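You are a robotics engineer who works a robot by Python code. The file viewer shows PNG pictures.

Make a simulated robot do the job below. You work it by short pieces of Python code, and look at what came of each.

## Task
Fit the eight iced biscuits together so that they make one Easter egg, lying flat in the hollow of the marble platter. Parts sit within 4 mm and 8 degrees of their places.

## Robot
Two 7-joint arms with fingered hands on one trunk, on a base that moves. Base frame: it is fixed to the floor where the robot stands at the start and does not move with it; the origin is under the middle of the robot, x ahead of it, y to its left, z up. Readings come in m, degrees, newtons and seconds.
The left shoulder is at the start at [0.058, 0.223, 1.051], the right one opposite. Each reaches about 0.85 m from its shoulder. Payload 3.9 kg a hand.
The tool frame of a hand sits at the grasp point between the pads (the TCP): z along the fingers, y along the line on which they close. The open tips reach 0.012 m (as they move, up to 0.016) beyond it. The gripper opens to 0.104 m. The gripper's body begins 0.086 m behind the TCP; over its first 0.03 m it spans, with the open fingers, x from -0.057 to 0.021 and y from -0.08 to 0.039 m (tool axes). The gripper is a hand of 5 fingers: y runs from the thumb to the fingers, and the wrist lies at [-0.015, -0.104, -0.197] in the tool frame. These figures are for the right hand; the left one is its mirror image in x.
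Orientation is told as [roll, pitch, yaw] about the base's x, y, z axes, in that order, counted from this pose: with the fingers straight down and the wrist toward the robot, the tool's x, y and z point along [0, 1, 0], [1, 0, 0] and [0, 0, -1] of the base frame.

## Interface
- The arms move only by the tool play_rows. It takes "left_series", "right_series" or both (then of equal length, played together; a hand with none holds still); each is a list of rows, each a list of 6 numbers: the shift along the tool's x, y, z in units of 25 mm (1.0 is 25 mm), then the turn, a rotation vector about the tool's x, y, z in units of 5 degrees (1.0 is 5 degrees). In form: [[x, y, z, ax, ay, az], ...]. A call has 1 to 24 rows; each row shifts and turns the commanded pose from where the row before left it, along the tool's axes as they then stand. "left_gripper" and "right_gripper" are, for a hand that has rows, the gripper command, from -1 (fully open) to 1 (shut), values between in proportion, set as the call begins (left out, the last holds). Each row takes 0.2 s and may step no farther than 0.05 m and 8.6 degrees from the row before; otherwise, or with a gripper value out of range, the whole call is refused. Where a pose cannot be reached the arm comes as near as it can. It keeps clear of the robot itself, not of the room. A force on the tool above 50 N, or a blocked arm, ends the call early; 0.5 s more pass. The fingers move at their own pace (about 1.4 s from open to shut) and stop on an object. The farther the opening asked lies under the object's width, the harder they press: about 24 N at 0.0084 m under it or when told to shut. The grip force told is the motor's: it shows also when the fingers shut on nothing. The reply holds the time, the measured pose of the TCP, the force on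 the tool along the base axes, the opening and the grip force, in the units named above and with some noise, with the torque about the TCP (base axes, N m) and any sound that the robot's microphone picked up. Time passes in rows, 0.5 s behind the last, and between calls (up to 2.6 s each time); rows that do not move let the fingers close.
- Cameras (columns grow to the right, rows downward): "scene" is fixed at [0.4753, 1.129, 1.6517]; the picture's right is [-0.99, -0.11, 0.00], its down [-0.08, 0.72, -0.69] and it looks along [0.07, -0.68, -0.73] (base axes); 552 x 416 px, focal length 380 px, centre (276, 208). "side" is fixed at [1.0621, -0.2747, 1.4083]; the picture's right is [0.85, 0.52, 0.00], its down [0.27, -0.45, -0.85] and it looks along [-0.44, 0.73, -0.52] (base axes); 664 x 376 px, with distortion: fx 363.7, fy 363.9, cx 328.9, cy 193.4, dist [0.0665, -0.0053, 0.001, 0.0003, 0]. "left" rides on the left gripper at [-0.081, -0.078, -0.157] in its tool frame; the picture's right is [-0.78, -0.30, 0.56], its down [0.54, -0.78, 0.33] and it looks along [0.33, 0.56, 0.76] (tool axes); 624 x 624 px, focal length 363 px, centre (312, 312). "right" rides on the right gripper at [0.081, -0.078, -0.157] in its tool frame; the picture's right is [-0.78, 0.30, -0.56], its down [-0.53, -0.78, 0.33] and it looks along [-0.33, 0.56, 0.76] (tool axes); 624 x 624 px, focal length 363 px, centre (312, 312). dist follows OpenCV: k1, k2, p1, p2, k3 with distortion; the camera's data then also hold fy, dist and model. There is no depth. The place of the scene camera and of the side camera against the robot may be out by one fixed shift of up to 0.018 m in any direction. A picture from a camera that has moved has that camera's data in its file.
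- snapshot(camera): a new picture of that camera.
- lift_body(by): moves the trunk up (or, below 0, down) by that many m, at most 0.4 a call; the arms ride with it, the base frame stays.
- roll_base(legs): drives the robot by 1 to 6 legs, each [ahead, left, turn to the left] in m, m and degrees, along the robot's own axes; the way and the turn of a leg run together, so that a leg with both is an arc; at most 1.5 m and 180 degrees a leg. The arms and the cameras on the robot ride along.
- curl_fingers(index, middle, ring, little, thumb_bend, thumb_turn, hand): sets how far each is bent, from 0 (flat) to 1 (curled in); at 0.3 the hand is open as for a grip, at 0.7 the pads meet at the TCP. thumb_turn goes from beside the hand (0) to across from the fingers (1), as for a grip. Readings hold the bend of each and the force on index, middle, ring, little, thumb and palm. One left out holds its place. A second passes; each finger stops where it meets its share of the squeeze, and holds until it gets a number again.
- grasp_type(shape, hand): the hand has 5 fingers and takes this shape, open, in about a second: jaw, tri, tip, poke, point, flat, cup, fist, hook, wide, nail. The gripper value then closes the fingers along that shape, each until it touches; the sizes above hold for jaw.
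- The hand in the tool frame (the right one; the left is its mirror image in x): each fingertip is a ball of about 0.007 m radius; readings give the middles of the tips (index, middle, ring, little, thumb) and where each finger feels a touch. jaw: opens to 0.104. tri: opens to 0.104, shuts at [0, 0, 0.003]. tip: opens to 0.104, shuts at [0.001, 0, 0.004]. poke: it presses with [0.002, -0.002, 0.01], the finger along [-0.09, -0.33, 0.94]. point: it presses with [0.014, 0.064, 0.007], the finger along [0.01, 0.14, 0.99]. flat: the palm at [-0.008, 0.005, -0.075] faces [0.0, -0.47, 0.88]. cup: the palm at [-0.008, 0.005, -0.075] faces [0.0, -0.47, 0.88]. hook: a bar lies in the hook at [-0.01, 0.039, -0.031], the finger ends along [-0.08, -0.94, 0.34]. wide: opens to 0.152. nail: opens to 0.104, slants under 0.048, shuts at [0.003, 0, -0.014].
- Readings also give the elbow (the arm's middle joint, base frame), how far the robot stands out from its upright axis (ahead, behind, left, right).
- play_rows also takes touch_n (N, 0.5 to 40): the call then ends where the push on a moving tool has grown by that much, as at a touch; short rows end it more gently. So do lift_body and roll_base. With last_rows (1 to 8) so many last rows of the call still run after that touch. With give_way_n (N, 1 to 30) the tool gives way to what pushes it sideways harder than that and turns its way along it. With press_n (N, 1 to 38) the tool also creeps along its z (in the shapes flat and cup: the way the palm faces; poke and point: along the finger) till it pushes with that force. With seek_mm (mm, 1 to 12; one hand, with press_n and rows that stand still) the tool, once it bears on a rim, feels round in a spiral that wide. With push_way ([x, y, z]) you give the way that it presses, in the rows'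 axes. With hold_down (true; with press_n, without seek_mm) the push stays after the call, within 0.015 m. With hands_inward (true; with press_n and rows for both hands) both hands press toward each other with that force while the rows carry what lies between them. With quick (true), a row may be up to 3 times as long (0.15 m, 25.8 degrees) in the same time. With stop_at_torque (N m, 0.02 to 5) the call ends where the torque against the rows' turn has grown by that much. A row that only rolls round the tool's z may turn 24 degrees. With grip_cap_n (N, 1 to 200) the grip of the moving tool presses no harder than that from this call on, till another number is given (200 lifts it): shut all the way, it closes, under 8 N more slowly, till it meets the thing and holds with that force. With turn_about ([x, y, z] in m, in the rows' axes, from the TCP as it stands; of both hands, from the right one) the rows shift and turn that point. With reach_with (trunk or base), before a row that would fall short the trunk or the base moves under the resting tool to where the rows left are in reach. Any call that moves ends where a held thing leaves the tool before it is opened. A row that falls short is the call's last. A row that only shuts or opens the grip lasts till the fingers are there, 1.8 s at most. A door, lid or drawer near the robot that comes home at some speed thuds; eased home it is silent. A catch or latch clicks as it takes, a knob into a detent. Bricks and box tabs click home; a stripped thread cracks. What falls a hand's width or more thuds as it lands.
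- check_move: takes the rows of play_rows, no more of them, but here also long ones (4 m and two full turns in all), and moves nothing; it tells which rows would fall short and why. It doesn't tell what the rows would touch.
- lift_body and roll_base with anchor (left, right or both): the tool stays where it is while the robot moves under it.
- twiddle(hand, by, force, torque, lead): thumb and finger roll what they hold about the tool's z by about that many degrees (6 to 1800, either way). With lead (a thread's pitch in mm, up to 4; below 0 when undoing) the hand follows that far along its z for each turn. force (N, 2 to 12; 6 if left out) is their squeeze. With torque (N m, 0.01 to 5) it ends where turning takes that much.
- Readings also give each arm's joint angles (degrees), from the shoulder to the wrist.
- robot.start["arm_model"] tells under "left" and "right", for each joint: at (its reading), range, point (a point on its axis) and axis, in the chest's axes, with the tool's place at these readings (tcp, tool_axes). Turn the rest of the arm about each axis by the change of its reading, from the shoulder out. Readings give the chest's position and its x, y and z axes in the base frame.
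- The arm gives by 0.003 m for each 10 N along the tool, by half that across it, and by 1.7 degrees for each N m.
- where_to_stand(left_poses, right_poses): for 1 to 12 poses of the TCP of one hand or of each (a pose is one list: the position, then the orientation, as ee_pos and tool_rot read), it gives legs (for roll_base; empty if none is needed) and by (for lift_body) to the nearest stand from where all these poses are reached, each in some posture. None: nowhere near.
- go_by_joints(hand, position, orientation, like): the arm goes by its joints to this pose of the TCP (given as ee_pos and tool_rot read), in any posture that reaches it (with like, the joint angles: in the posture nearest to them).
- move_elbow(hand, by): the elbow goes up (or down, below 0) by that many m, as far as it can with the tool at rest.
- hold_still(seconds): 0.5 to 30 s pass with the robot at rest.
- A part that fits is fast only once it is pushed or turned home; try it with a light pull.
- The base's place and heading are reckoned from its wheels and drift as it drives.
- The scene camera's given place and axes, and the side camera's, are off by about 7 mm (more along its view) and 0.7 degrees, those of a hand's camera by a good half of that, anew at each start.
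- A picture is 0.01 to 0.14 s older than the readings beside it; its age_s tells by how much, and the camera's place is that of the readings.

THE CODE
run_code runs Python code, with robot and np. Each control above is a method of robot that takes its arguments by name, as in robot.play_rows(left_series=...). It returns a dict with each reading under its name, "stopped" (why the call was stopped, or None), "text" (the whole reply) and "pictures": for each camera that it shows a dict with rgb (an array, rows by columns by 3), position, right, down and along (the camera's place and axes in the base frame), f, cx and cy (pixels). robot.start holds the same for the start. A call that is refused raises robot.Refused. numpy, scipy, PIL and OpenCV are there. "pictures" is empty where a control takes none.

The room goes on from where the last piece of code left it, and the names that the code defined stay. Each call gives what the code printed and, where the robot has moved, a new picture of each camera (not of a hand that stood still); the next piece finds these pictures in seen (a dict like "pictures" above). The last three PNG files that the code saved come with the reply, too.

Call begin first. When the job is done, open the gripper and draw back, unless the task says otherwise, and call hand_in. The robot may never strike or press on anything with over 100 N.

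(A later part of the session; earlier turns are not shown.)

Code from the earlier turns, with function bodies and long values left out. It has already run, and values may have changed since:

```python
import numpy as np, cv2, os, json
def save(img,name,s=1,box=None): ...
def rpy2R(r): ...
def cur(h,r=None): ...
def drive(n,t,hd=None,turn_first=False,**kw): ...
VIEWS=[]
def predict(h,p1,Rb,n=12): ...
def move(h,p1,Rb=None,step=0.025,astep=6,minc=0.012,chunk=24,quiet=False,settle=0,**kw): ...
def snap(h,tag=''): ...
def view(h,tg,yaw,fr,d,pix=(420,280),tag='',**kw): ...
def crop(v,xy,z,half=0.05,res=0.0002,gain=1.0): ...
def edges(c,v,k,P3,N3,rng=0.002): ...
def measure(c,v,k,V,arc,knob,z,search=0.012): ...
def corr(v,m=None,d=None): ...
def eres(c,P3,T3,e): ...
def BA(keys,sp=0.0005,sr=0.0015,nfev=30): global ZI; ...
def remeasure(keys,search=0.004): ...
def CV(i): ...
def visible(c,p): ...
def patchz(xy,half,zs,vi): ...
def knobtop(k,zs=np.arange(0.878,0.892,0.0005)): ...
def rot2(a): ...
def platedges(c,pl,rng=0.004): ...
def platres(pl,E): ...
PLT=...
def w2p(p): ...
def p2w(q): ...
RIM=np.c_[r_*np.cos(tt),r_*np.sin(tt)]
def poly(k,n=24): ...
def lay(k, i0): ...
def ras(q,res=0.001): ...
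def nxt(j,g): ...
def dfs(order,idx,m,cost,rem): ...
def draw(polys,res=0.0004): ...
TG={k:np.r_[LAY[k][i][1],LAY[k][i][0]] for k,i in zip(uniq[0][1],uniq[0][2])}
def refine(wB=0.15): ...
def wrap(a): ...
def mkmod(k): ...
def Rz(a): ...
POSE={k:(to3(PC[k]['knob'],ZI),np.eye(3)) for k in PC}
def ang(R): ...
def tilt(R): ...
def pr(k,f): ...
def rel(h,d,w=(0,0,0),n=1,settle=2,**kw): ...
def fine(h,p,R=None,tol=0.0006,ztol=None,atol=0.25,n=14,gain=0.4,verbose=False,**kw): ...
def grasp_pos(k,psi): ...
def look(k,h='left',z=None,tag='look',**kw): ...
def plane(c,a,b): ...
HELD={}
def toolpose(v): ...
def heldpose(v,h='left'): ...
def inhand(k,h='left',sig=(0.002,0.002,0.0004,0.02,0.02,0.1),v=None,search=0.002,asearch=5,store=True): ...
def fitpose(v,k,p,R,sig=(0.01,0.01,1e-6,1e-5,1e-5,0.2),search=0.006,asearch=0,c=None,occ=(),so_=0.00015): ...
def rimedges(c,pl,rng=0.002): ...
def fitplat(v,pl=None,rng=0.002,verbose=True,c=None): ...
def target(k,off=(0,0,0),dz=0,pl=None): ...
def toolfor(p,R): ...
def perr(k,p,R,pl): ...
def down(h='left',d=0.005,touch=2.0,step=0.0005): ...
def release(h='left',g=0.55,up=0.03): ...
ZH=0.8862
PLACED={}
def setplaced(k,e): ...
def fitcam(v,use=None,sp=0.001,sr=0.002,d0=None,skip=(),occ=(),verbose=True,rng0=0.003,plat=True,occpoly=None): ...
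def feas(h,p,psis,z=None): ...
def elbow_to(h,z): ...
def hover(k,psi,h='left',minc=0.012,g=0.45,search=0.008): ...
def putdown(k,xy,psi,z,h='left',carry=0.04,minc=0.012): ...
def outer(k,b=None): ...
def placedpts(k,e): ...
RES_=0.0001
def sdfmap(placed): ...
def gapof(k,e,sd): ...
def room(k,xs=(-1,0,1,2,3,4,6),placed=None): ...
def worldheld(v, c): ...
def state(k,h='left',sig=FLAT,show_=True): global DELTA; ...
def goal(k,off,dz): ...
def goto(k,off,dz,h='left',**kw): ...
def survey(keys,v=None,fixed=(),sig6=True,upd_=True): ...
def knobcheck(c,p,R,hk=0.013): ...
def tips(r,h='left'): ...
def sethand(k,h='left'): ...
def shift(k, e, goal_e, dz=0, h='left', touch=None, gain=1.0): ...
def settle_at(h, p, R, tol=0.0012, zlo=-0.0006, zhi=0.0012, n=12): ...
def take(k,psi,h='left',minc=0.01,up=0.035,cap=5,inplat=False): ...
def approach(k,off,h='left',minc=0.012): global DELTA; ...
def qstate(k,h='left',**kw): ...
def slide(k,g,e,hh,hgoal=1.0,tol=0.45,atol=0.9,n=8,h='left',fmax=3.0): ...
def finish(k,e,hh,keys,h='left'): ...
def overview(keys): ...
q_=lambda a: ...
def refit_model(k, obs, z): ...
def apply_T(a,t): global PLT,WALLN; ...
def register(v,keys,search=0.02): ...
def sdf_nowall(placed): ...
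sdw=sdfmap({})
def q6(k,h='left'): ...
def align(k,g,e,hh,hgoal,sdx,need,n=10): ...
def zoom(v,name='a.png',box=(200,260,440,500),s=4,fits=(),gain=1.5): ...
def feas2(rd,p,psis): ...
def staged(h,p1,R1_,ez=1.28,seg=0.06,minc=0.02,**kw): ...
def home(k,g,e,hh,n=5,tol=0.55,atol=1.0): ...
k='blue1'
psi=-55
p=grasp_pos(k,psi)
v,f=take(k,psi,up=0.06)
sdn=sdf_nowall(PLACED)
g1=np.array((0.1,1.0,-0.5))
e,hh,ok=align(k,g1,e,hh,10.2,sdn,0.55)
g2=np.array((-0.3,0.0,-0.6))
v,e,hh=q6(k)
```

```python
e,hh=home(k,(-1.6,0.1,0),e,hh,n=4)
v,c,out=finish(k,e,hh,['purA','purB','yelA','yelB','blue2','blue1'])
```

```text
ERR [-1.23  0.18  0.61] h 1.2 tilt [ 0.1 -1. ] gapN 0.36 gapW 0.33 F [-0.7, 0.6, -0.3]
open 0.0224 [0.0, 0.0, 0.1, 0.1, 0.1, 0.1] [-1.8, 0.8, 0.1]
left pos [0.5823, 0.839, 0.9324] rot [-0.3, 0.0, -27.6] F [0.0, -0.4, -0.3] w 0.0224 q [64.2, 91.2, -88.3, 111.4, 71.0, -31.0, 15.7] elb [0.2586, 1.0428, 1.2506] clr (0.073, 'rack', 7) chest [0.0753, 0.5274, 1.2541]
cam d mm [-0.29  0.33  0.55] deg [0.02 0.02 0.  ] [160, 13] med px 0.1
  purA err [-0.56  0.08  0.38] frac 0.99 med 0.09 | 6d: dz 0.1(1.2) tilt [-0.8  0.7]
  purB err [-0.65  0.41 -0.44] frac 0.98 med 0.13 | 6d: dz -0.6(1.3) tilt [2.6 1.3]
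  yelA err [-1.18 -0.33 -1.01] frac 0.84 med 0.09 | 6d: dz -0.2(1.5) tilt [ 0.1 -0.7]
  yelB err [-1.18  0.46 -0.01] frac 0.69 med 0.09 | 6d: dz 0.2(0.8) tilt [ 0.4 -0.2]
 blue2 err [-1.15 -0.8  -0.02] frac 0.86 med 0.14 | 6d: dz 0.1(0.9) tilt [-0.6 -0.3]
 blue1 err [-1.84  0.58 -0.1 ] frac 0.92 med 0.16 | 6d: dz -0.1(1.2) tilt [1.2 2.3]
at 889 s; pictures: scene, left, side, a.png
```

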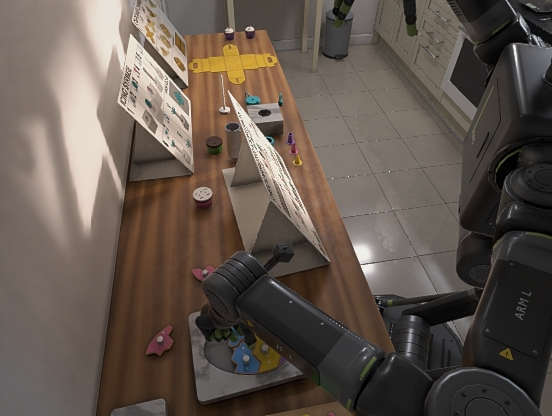

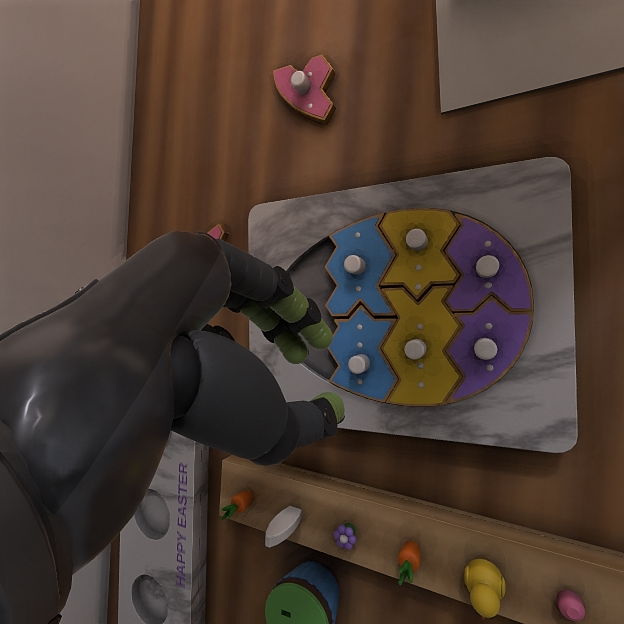

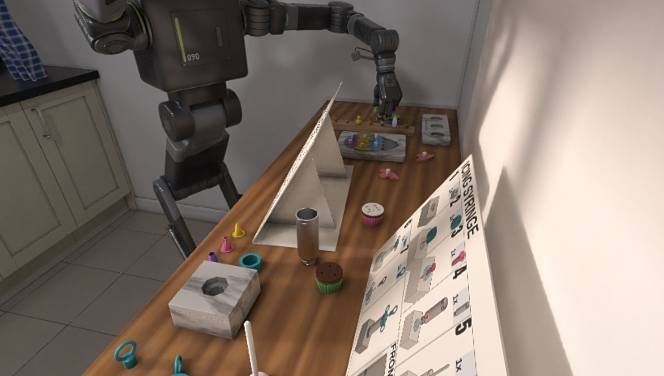

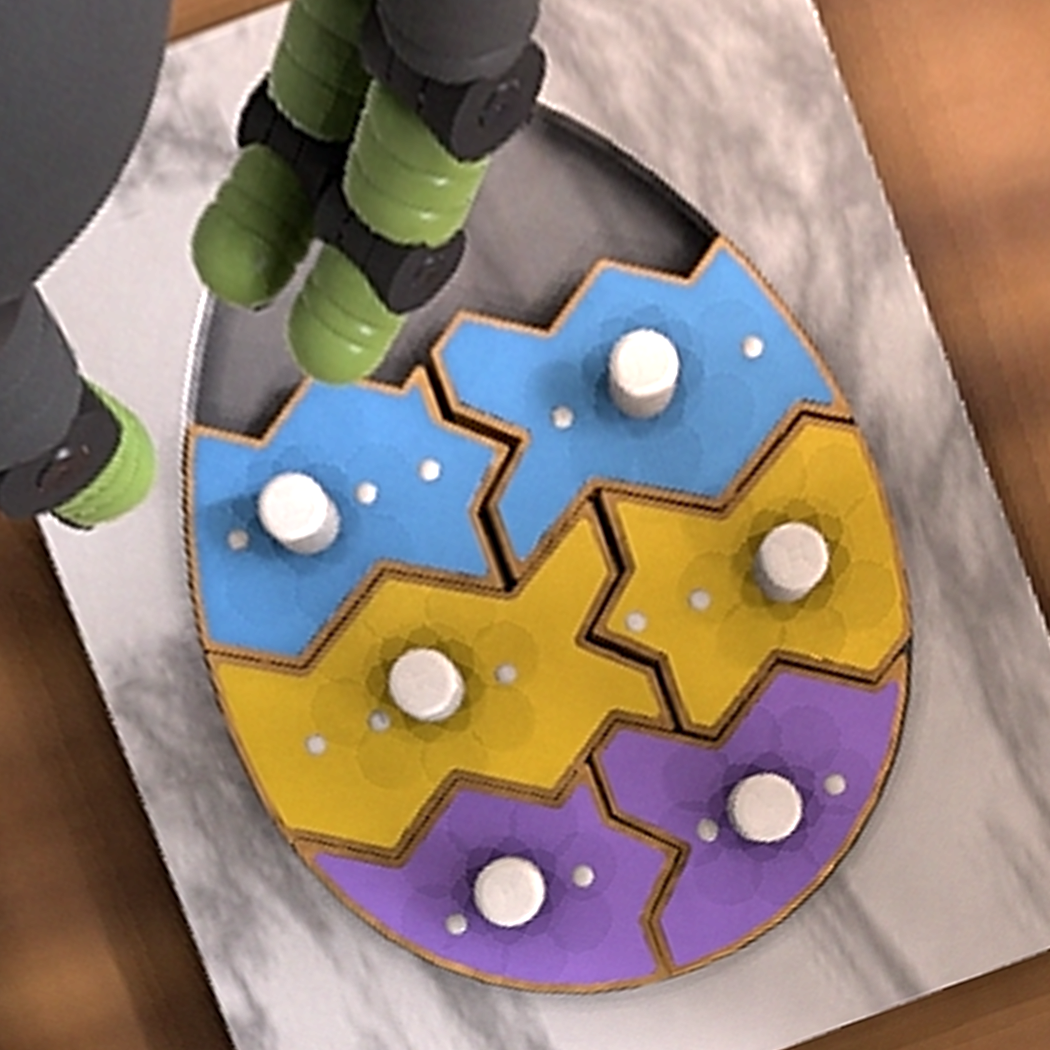

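```python
sp_=np.array([w2p(PLT[:2]+np.array([525-v_,525-u_])*0.0002) for u_,v_ in [(400,386),(423,363),(438,400)]])
SPUR=(sp_-TG['blue1'][:2]-PLACED['blue1'][:2]/1000)@rot2(TG['blue1'][2]+np.radians(PLACED['blue1'][2]))
def mkmap(placed,wall=True):
    m=np.zeros((2100,1600),np.uint8) if wall else np.ones((2100,1600),np.uint8);f=lambda q:np.round(np.c_[0.08-q[:,1],0.105-q[:,0]]/RES_*16).astype(np.int32)
    if wall: cv2.fillPoly(m,[f(RIM)],1,shift=4)
    for kk,e_ in placed.items():
        cv2.fillPoly(m,[f(placedpts(kk,e_))],0,shift=4)
        if kk=='blue1': cv2.fillPoly(m,[f(SPUR@rot2(TG[kk][2]+np.radians(e_[2])).T+TG[kk][:2]+e_[:2]/1000)],0,shift=4)
    return (cv2.distanceTransform(m,cv2.DIST_L2,cv2.DIST_MASK_PRECISE)-cv2.distanceTransform(1-m,cv2.DIST_L2,cv2.DIST_MASK_PRECISE))*RES_*1000
sdfmap=lambda p_:mkmap(p_,True);sdf_nowall=lambda p_:mkmap(p_,False)
def bestgap(k,sdx,xs=np.arange(-3,3.1,0.25),ys=np.arange(-3,3.1,0.25),as_=(-3,-2,-1,0,1,2,3)):
    return max((round(float(gapof(k,(x,y,a),sdx)),2),float(x),float(y),a) for x in xs for y in ys for a in as_)
sd=sdfmap(PLACED)
for kk in ('pinkB','pinkA'): print(kk,'first',bestgap(kk,sd))
for eB in [(-1,1.0,0),(-1.3,1.3,0),(-1,0.6,0)]:
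    print('pinkB at',eB,'own gap',gapof('pinkB',eB,sd),'-> pinkA',bestgap('pinkA',sdfmap({**PLACED,'pinkB':np.array(eB)})))
k='pinkB';psi=-42;print('turn left to do',wrap(np.degrees(TG[k][2]+PLT[2])-ang(POSE[k][1])))
p=grasp_pos(k,psi)
move('left',[0.68,0.73,0.98],[0,0,psi],chunk=4)
v,f=hover(k,psi,minc=0.02)
v,f=take(k,psi,up=0.06,minc=0.015);zoom(v,fits=[(k,(f['p'],f['R']))])
```

```text
pinkB first (1.12, -0.5, -0.75, -1)
pinkA first (0.88, -0.25, 0.75, 1)
pinkB at (-1, 1.0, 0) own gap 0.26790768 -> pinkA (0.8, -0.5, 0.5, 1)
pinkB at (-1.3, 1.3, 0) own gap 0.17611118 -> pinkA (0.8, -0.5, 0.5, 1)
pinkB at (-1, 0.6, 0) own gap 0.6249526 -> pinkA (0.8, -0.75, -0.25, 0)
turn left to do -0.36115038419023904
left pos [0.6804, 0.7289, 0.9816] rot [0.3, -0.1, -41.8] F [0.3, 0.7, 0.1] w 0.0224 q [73.5, 68.5, -82.1, 95.0, 83.7, -45.9, -1.4] elb [0.3706, 0.9891, 1.2233] clr (0.05, 'sign_b', 8) chest [0.076, 0.5272, 1.2566]
left pos [0.7104, 0.6438, 0.9402] rot [-0.1, -0.1, -41.7] F [0.8, 0.1, 0.2] w 0.0268 q [73.6, 53.9, -86.3, 85.8, 76.6, -42.7, 7.1] elb [0.4252, 0.9248, 1.1953] clr (0.028, 'sign', 8) chest [0.0758, 0.526, 1.2528]
pinkB p(mm) [713.02 640.67 870.3 ] ang -69.70 tilt [-0. -0.] n 153 (0.89) med 0.15 sd [0.06 0.05 0.   0.   0.   0.13]
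at knob (array([-0.4,  0.3,  0.9]), 1)
grip 0.0031 ([[-9.2, 6.4, 4.0], [8.9, 9.3, 3.7], [0.1, -11.9, 3.3]], [2.4, 3.0, 5.2]) [-0.7, 0.9, 0.0]
pinkB p(mm) [713.78 642.39 870.23] ang -67.53 tilt [-0. -0.] n 83 (0.49) med 0.14 sd [0.3  0.11 0.44 0.   0.   0.26]
in tool [ 1.37  0.63 15.99]
([[-9.2, 6.4, 4.0], [8.9, 9.3, 3.7], [0.1, -11.9, 3.3]], [2.5, 3.0, 4.9])
pinkB p(mm) [712.82 641.79 930.72] ang -67.56 tilt [0.15 0.11] n 83 (0.49) med 0.19 sd [0.09 0.1  0.   0.   0.   0.27]
  in tool mm [ 1.19  0.77 15.99] change mm [-0.18  0.14 -0.  ] deg [-0.   -0.    0.07]
at 902 s; pictures: scene, left, side, a.png
```

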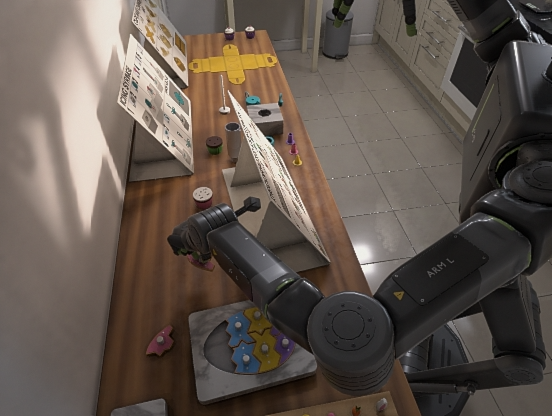

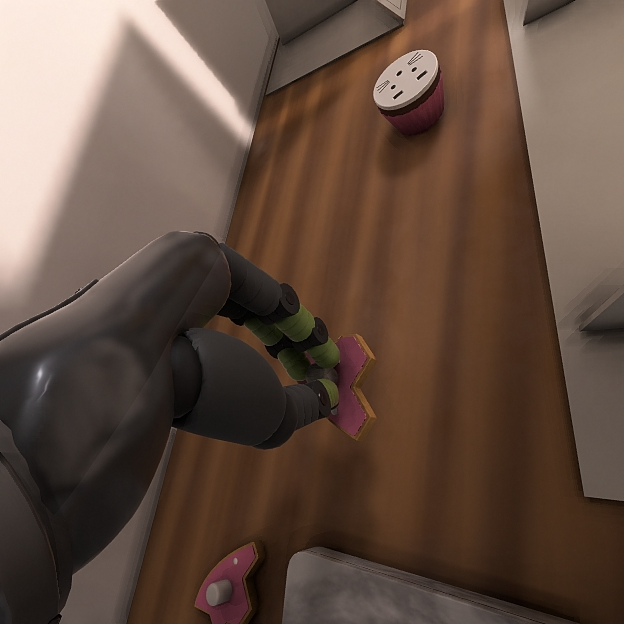

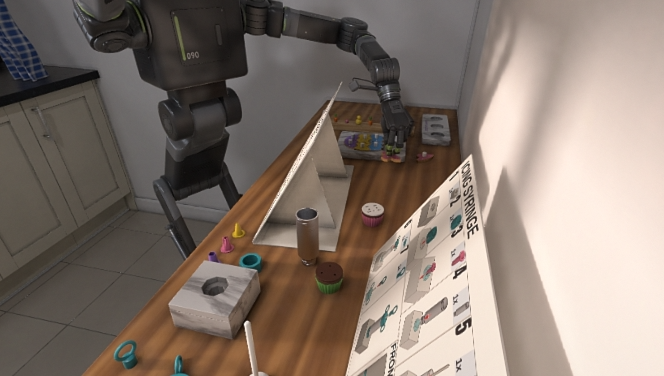

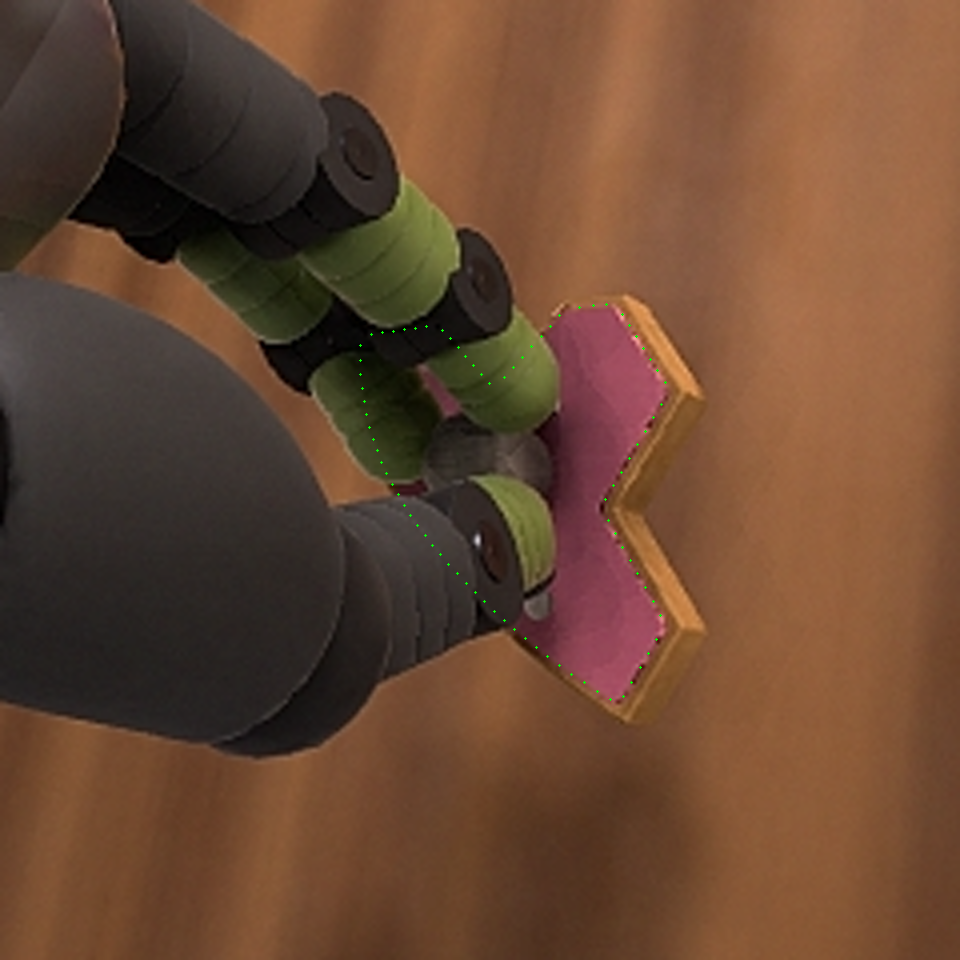

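```python
print(k,HELD['k'],cur('left')[0])
sdn=sdf_nowall(PLACED); sd=sdfmap(PLACED)
print(bestgap('pinkB',sd))
r=move('left',[0.68,0.78,0.955],chunk=6)
g1=np.array([-0.5,-0.75,-1.0])
v,e,hh=approach('pinkB',g1); v,e,hh=q6('pinkB')
zoom(v,fits=[('pinkB',heldpose(v))],gain=1.8,box=(230,240,470,480))
```

```text
pinkB pinkB [0.7111 0.6417 0.9461]
(1.12, -0.5, -0.75, -1)
left pos [0.6798, 0.781, 0.9534] rot [0.2, 0.0, -41.8] F [0.4, -0.6, -0.4] w 0.0025 q [68.5, 72.2, -82.1, 90.3, 91.3, -40.9, -13.6] elb [0.352, 0.9983, 1.2213] clr (0.1, 'sign_b', 8) chest [0.0751, 0.5271, 1.2616]
left pos [0.6305, 0.8387, 0.9338] rot [0.2, -0.2, -45.1] F [-0.7, -0.7, 0.8] w 0.0025 q [61.8, 82.3, -81.4, 93.8, 103.4, -36.6, -30.5] elb [0.3012, 1.0281, 1.2352] clr (0.078, 'rack', 7) chest [0.0742, 0.5292, 1.2619]
pinkB p(mm) [636.17 838.81 899.41] ang -70.55 tilt [-0.37 -0.3 ] n 81 (0.47) med 0.16 sd [0.1  0.09 0.   0.   0.   0.25]
  in tool mm [ 1.2   0.79 15.99] change mm [0.01 0.02 0.  ] deg [ 0.01  0.   -0.39]
cam d mm [0.34 0.03 0.64] deg [ 0.08 -0.    0.09] [111, 17, ('purA', 76), ('purB', 101), ('yelA', 140), ('yelB', 211), ('blue2', 181), ('blue1', 176)] med px 0.18
  ERR [ 1.73 -1.9  -0.52] height 13.85 F [0.5, -0.3, 0.3] [2.4, 3.2, 0.0, 0.0, 4.8]
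  ERR [ 1.79 -1.75 -0.35] h 13.8 tilt [-0.3 -0.5] gapN 2.75 gapW -1.55 F [0.2, 0.4, -1.0]
at 909 s; pictures: scene, left, side, a.png
```

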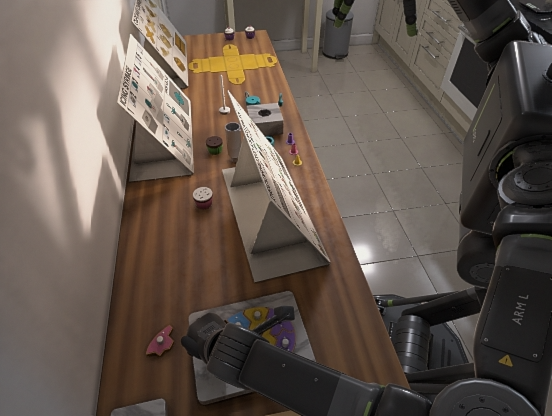

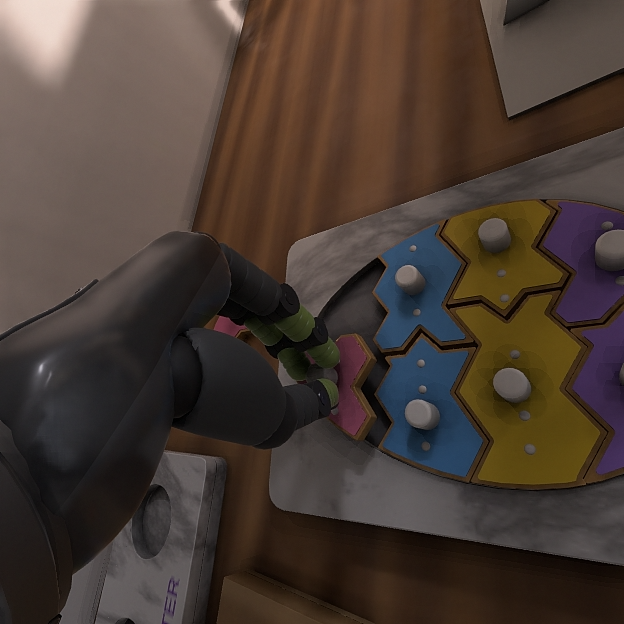

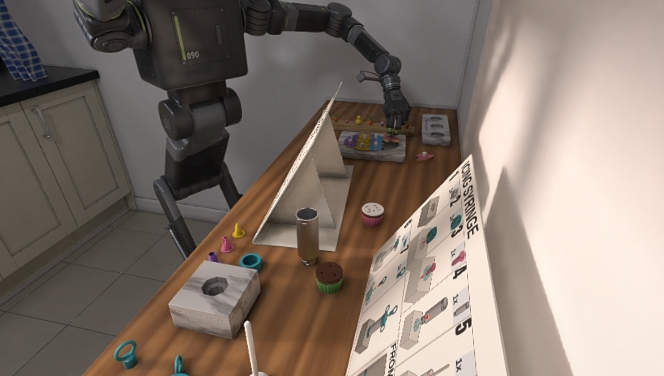

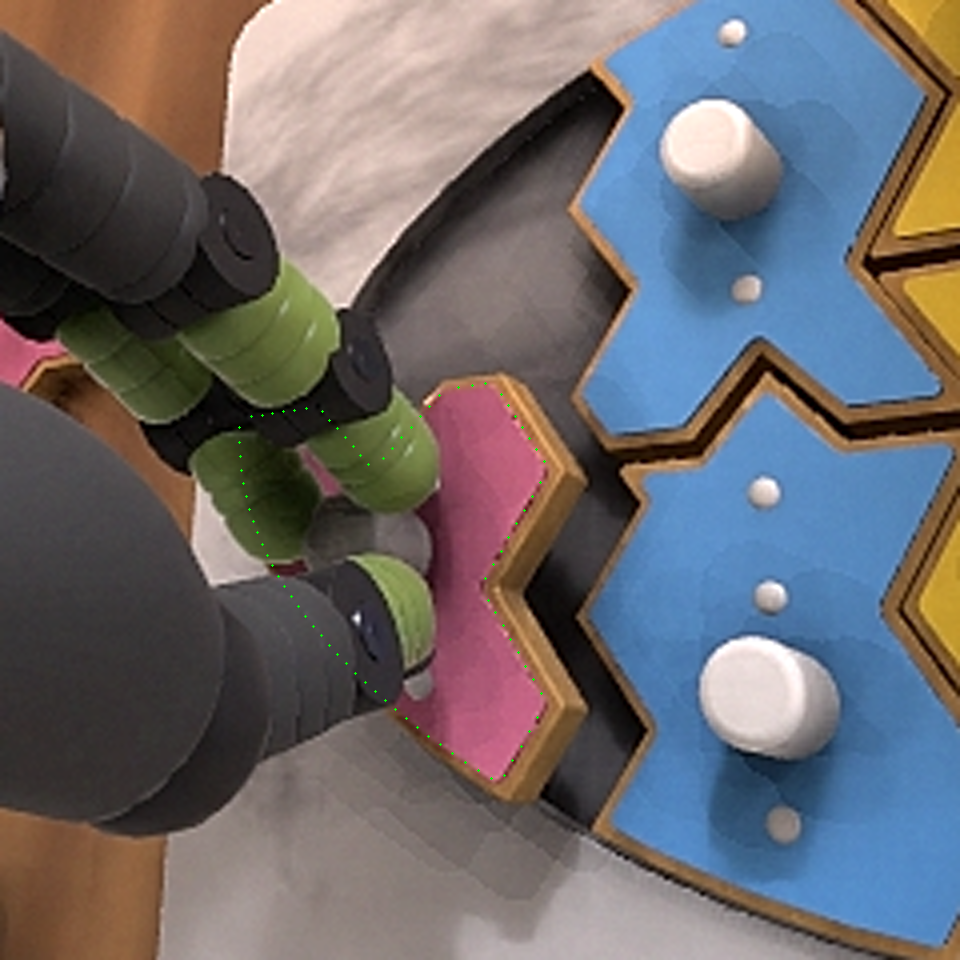

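```python
k='pinkB'
e,hh,ok=align(k,g1,e,hh,10.2,sd,0.45);print(ok)
if ok:
    shift(k,e,e+(g1-e)*0.3,dz=6-hh,touch=2); v,e,hh=q6(k)
zoom(v,fits=[('pinkB',heldpose(v))],gain=1.8,box=(230,240,470,480))
```

```text
ERR [ 0.01 -0.21 -0.25] h 10.6 tilt [-0.2 -2. ] gapN 1.72 gapW 0.39 F [0.1, 0.4, 0.0]
  ERR [-0.27 -0.17 -0.5 ] h 10.3 tilt [ 0.1 -2.5] gapN 1.39 gapW 0.76 F [-0.2, -0.4, 0.5]
True
  ERR [-0.61 -1.76 -0.94] h 5.5 tilt [-0.3  0. ] gapN 0.82 gapW 1.11 F [0.9, -0.2, -0.1]
at 915 s; pictures: scene, left, side, a.png
```

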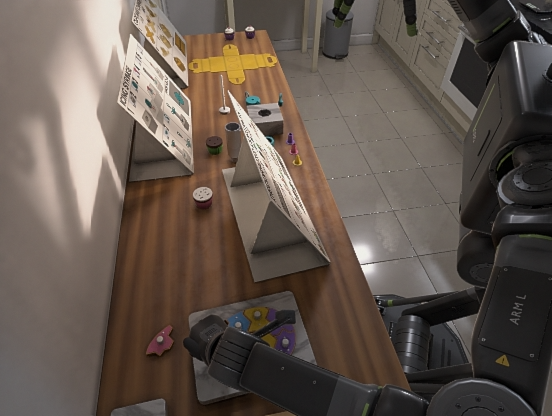

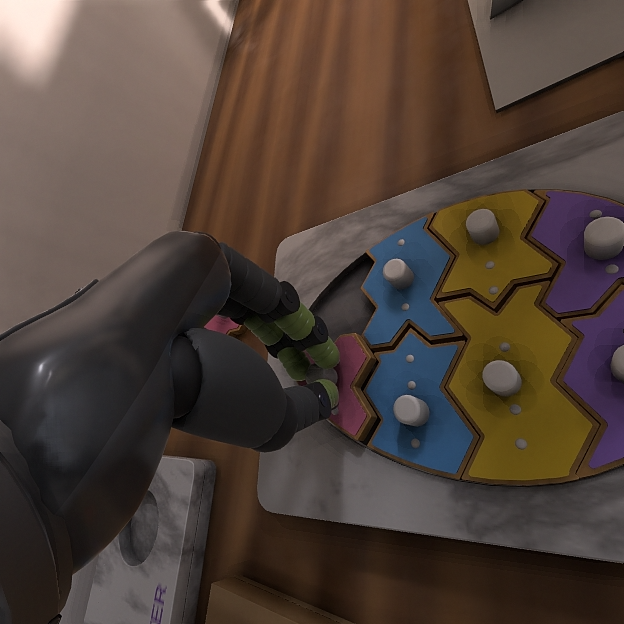

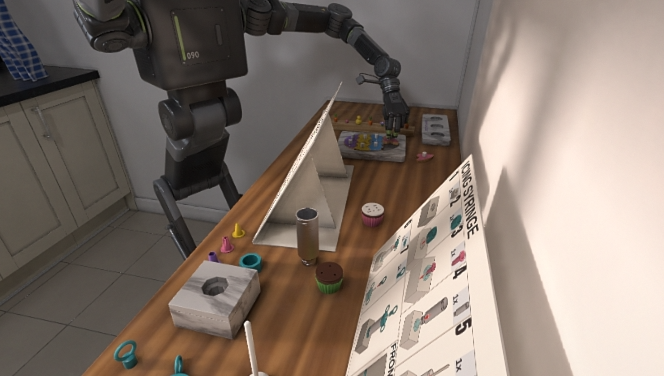

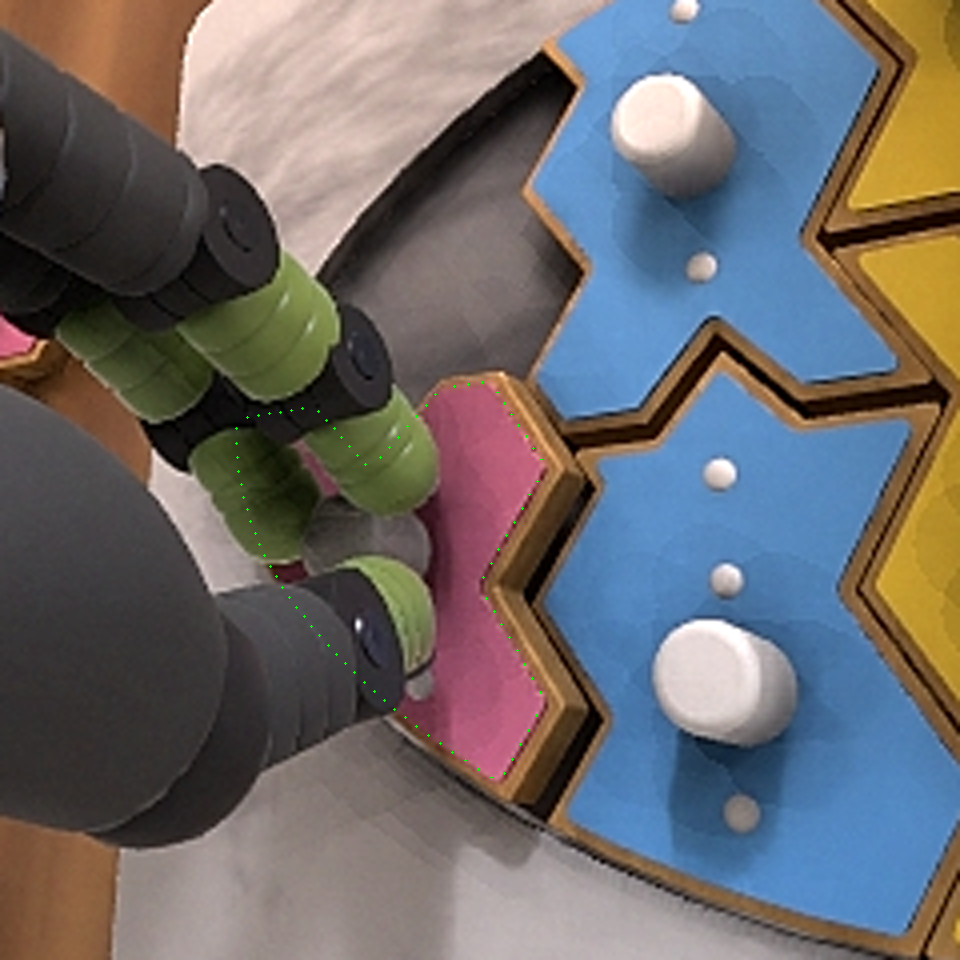

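```python
shift(k,e,np.array([-0.7,-0.8,-0.5]),dz=2.5-hh,touch=2); v,e,hh=q6(k)
for gB in [(-1,0.6,0),(-1,1.2,0),(-1.3,1.6,0),(-1.5,2,0),(-0.5,0.8,0),(-1,1.2,-1),(-1,1.2,1),(-1.2,1.5,-1),(-1.2,1.5,-2)]:
    P2=dict(PLACED);P2['pinkB']=np.array(gB,float)
    print(gB,'gapB %.2f'%gapof('pinkB',gB,sd),bestgap('pinkA',sdfmap(P2),xs=np.arange(-1.5,0.6,0.25),ys=np.arange(-0.5,2.1,0.25),as_=(-1,0,1,2)))
```

```text
ERR [-0.71 -0.8  -1.11] h 3.8 tilt [-0.1  0.3] gapN 0.93 gapW 1.26 F [-0.6, -0.1, -0.9]
(-1, 0.6, 0) gapB 0.62 (0.8, -0.75, -0.25, 0)
(-1, 1.2, 0) gapB 0.12 (0.88, -0.25, 0.5, 1)
(-1.3, 1.6, 0) gapB -0.17 (0.88, -0.25, 0.5, 1)
(-1.5, 2, 0) gapB -0.41 (0.88, -0.25, 0.75, 1)
(-0.5, 0.8, 0) gapB 0.21 (0.8, -0.75, -0.25, 0)
(-1, 1.2, -1) gapB -0.33 (0.8, -0.75, -0.25, 0)
(-1, 1.2, 1) gapB 0.45 (0.88, -0.25, 0.75, 1)
(-1.2, 1.5, -1) gapB -0.51 (0.8, -0.75, -0.25, 0)
(-1.2, 1.5, -2) gapB -1.00 (0.8, -0.75, -0.25, 0)
at 918 s; pictures: scene, side
```

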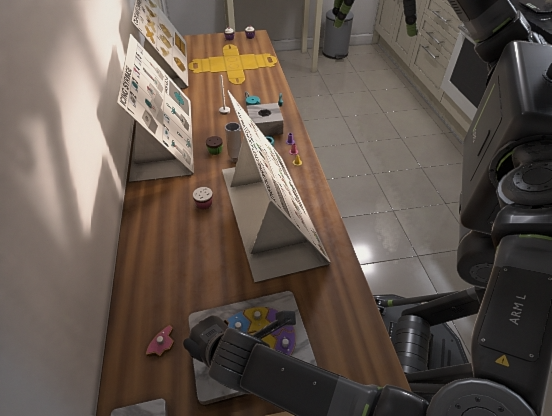

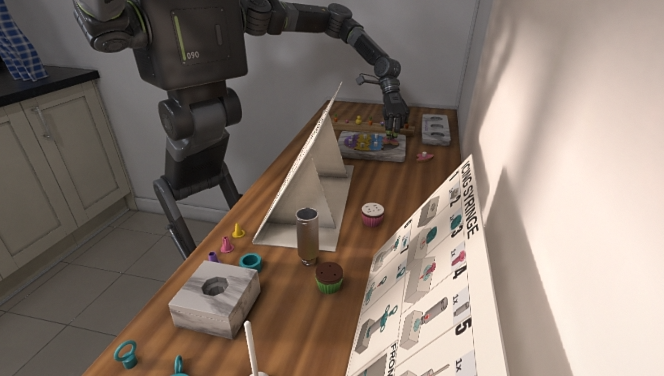

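```python
e,hh=home(k,(-0.8,0.9,0.7),e,hh)
zoom(v,fits=[('pinkB',heldpose(v))],gain=1.8,box=(230,240,470,480))
```

```text
ERR [-0.06  0.63  1.14] h -0.4 tilt [-0.  -0.3] gapN 1.77 gapW -0.14 F [0.5, -0.2, 0.6]
  ERR [-1.48  1.75  1.09] h 1.5 tilt [0.1 0.1] gapN -0.01 gapW 0.26 F [0.6, -0.3, 0.8]
  ERR [0.01 0.54 0.76] h 2.0 tilt [-0.2 -0.4] gapN 1.89 gapW 0.01 F [0.0, -0.4, -0.2]
  ERR [-0.21  0.61  0.82] h 1.7 tilt [-0.4 -0.6] gapN 1.68 gapW 0.24 F [-0.1, -0.3, 0.0]
  ERR [-1.26  1.74  0.75] h 1.0 tilt [-0.3 -0.1] gapN 0.29 gapW -0.01 F [0.3, 0.1, -0.6]
at 928 s; pictures: scene, left, side, a.png
```

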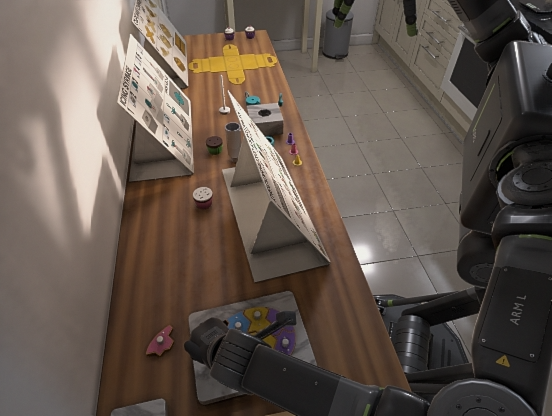

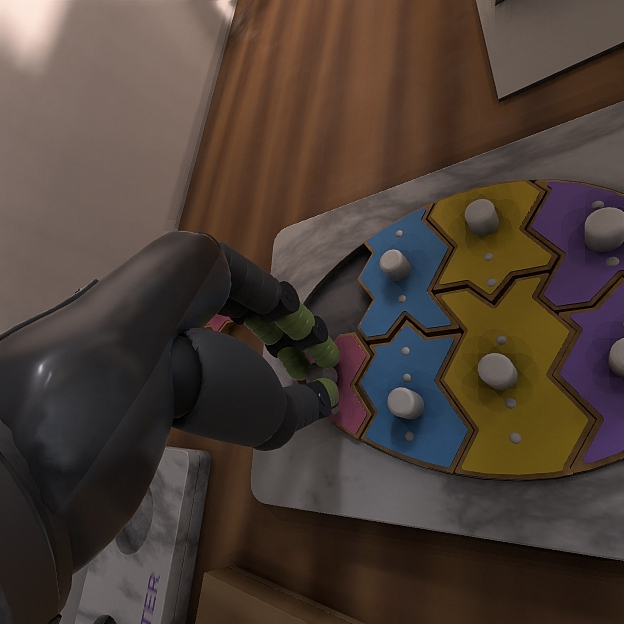

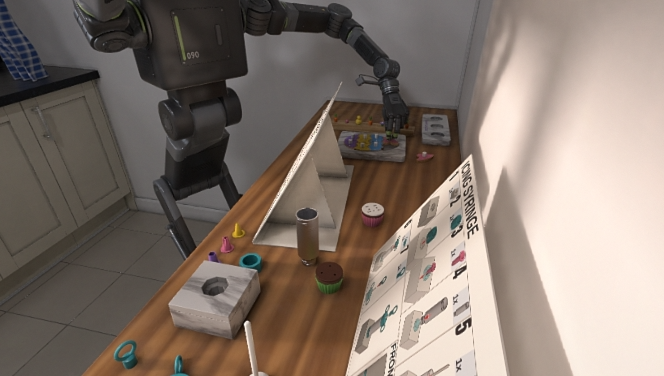

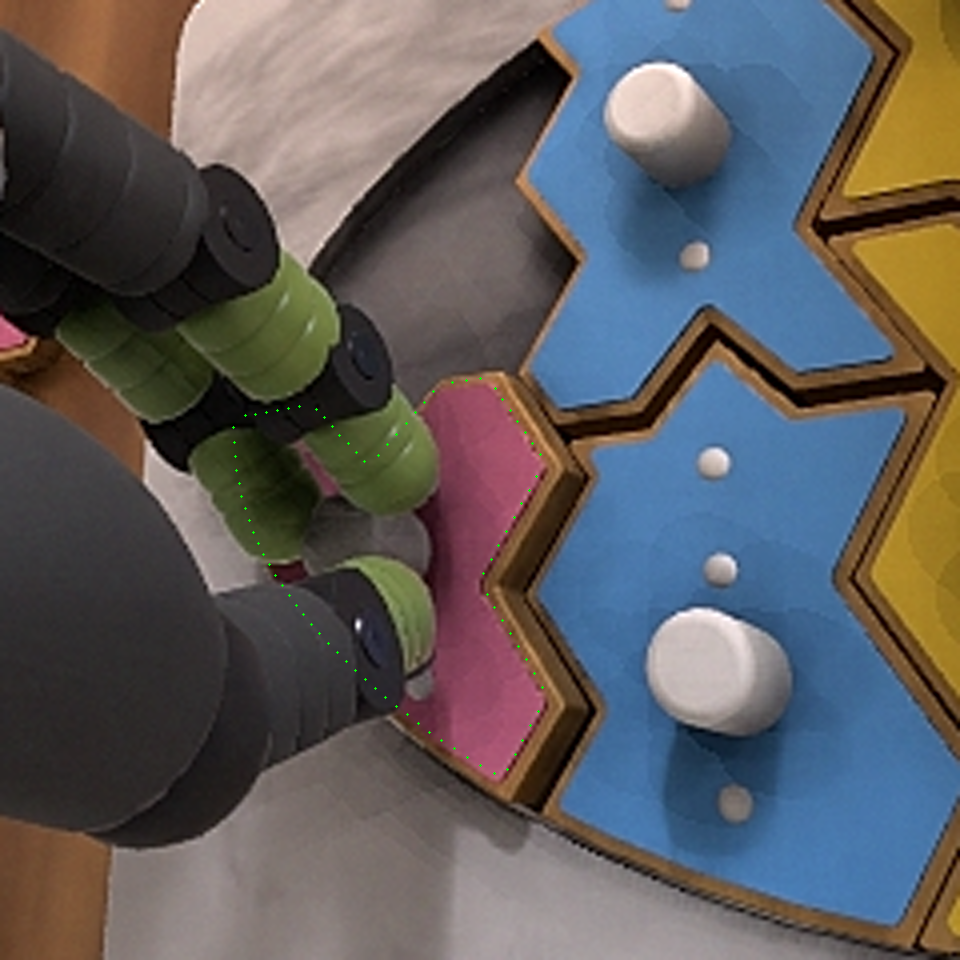

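```python
keys=['purA','purB','yelA','yelB','blue2','blue1','pinkB']
down('left',d=0.0012,touch=1.5,step=0.0004)
v,e,hh=q6(k)
POSE[k]=target(k,e,0,PLT);release('left')
v=view('left',np.r_[p2w([0.01,0]),ZH],-40,1.0,0.25,(440,230))
v,c,out=survey(keys,v)
save(crop(c,PLT[:2],ZH,0.105,0.0002,2.0),'a.png')
```

```text
down: None [0.6305, 0.8414, 0.9018] [0.5, 0.1, -0.1]
  ERR [-1.51  2.2   1.6 ] h -0.5 tilt [ 0.5 -1. ] gapN -0.41 gapW -0.00 F [-0.2, -0.7, 0.3]
open 0.0226 [0.1, 0.0, 0.0, 0.0, 0.1, 0.0] [0.1, 0.8, 0.3]
left pos [0.631, 0.8433, 0.9289] rot [0.8, 0.3, -45.0] F [1.1, 0.2, 0.2] w 0.0226 q [60.2, 82.3, -80.4, 93.8, 102.3, -36.2, -30.1] elb [0.3007, 1.0303, 1.2333] clr (0.075, 'rack', 7) chest [0.0734, 0.5278, 1.2613]
left pos [0.6321, 0.8869, 0.9703] rot [3.6, 35.3, -39.0] F [0.4, 0.4, 0.6] w 0.023 q [77.4, 67.4, -84.6, 79.4, 83.8, -80.5, -14.5] elb [0.3779, 0.9843, 1.2322] clr (0.087, 'stand', 5) chest [0.0759, 0.5271, 1.2621]
cam d mm [0.31 0.24 0.36] deg [ 0.01 -0.04 -0.04] [144, 29] med px 0.1
  purA err [-0.6   0.12  0.45] frac 0.78 med 0.09 | 6d: dz -0.1(1.0) tilt [0.2 0.1]
  purB err [-0.7   0.44 -0.53] frac 0.74 med 0.17 | 6d: dz -1.2(1.2) tilt [-0.2  2.1]
  yelA err [-1.25 -0.35 -0.94] frac 0.85 med 0.13 | 6d: dz -0.4(1.2) tilt [ 1.2 -0.3]
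  yelB err [-1.26  0.51  0.07] frac 0.81 med 0.08 | 6d: dz 0.2(0.6) tilt [-0.2 -0.4]
 blue2 err [-1.26 -0.74 -0.01] frac 0.98 med 0.10 | 6d: dz 0.1(0.8) tilt [ 0.1 -0.4]
 blue1 err [-2.08  0.78  0.33] frac 0.98 med 0.15 | 6d: dz -0.6(1.2) tilt [2.7 3. ]
 pinkB err [-1.93  2.58  1.35] frac 0.98 med 0.13 | 6d: dz -1.6(1.2) tilt [-1.3 -2.1]
at 936 s; pictures: scene, left, side, a.png
```

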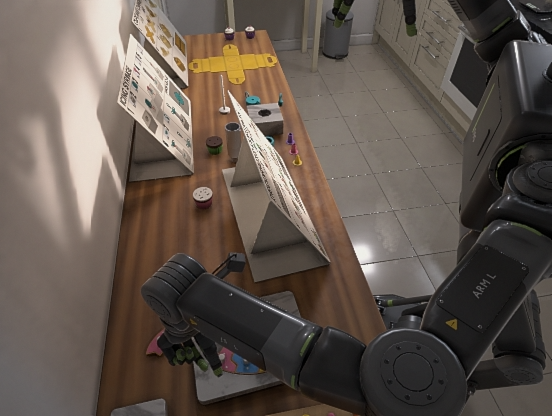

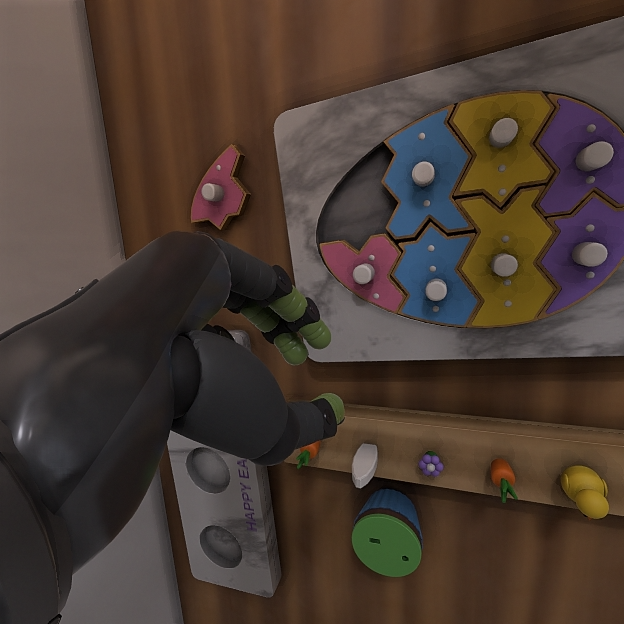

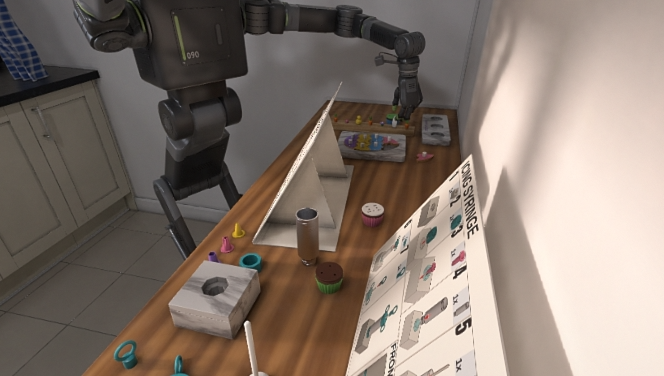

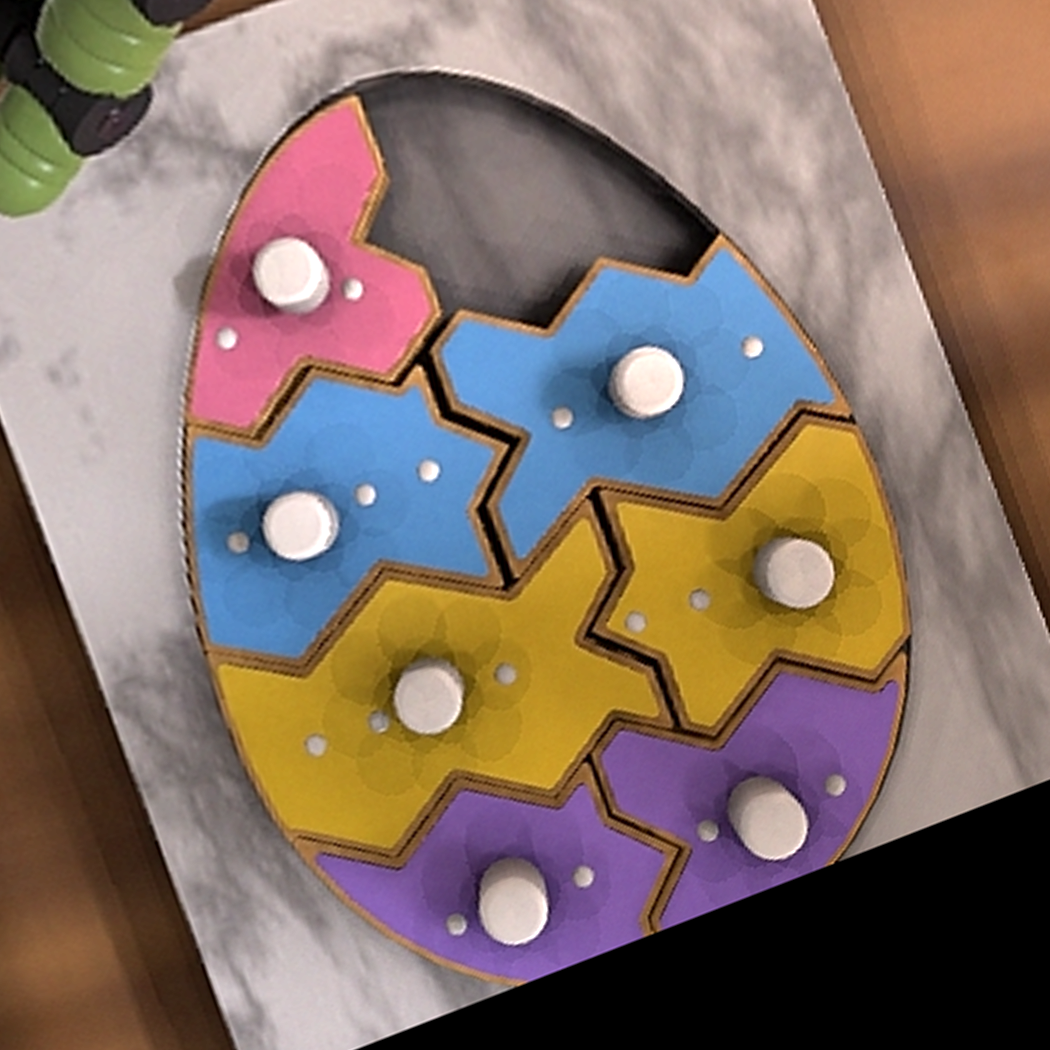

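```python
sdn=sdf_nowall(PLACED); sd=sdfmap(PLACED)
print(bestgap('pinkA',sd,as_=(-2,-1,0,1,2,3,4)))
k='pinkA'
r=move('left',[0.70,0.83,0.965],[0,0,-42],chunk=6)
v,f=hover(k,-42)
```

```text
(0.93, -0.5, 0.5, 1)
left pos [0.698, 0.8286, 0.9658] rot [0.1, -0.1, -42.0] F [-0.5, 0.1, 0.5] w 0.023 q [65.9, 72.9, -75.9, 81.4, 100.6, -45.6, -27.4] elb [0.3459, 1.0028, 1.2225] clr (0.094, 'wall', 5) chest [0.0758, 0.5274, 1.2621]
left pos [0.7667, 0.8139, 0.9394] rot [0.1, 0.0, -42.0] F [0.3, 0.4, 0.3] w 0.027 q [68.8, 58.5, -77.3, 59.6, 104.9, -47.8, -37.2] elb [0.404, 0.9486, 1.1943] clr (0.034, 'wall', 5) chest [0.0758, 0.5281, 1.2586]
pinkA p(mm) [768.56 812.87 870.3 ] ang -14.16 tilt [ 0. -0.] n 133 (0.82) med 0.10 sd [0.05 0.08 0.   0.   0.   0.16]
at 941 s; pictures: scene, left, side
```

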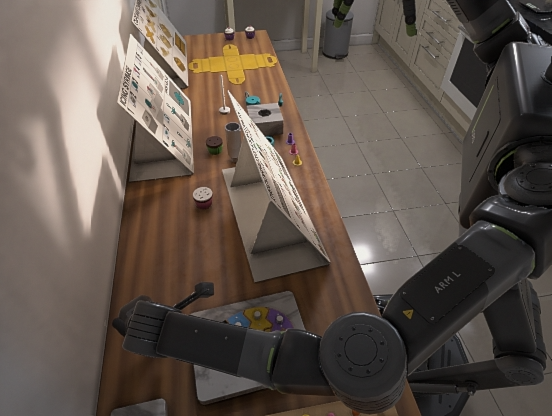

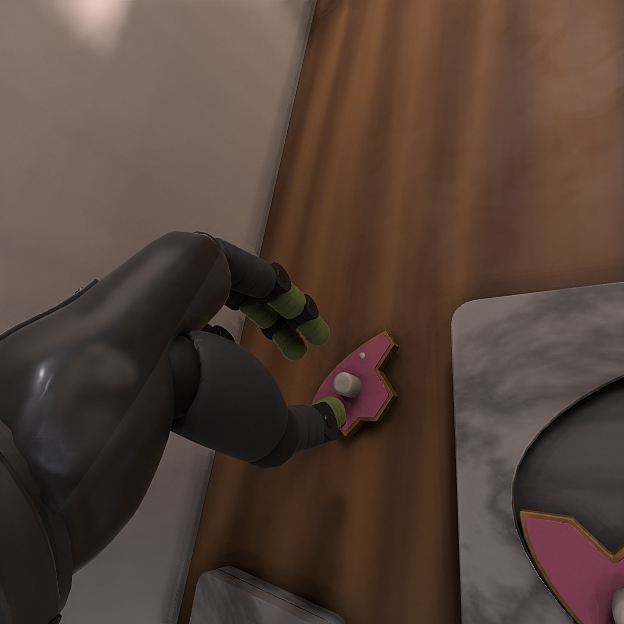

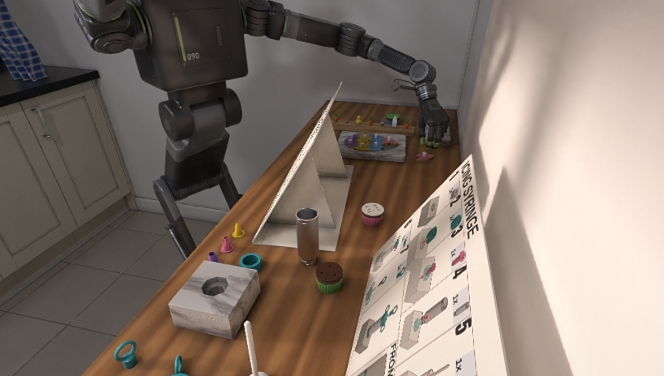

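```python
v,f=take(k,-42,up=0.06)
zoom(v,fits=[(k,heldpose(v))],gain=1.8,box=(230,240,470,480))
```

```text
at knob (array([ 0.5, -0.3, -0.6]), 7)
grip 0.0024 ([[-9.5, 7.7, 3.5], [8.2, 7.7, 4.0], [0.4, -11.4, 3.1]], [3.3, 2.3, 5.3]) [0.0, -0.4, -0.3]
pinkA p(mm) [768.87 814.13 870.49] ang -17.16 tilt [-0. -0.] n 83 (0.51) med 0.16 sd [0.3  0.1  0.44 0.   0.   0.25]
in tool [-0.29  0.59 15.1 ]
([[-9.5, 7.7, 3.5], [8.2, 7.7, 4.0], [0.4, -11.4, 3.1]], [3.3, 2.3, 5.4])
pinkA p(mm) [767.82 811.47 929.4 ] ang -16.98 tilt [-0.01 -0.01] n 86 (0.53) med 0.15 sd [0.1  0.1  0.   0.   0.   0.27]
  in tool mm [-0.42  0.48 15.1 ] change mm [-0.13 -0.11 -0.  ] deg [-0.    0.   -0.21]
at 955 s; pictures: scene, left, side, a.png
```

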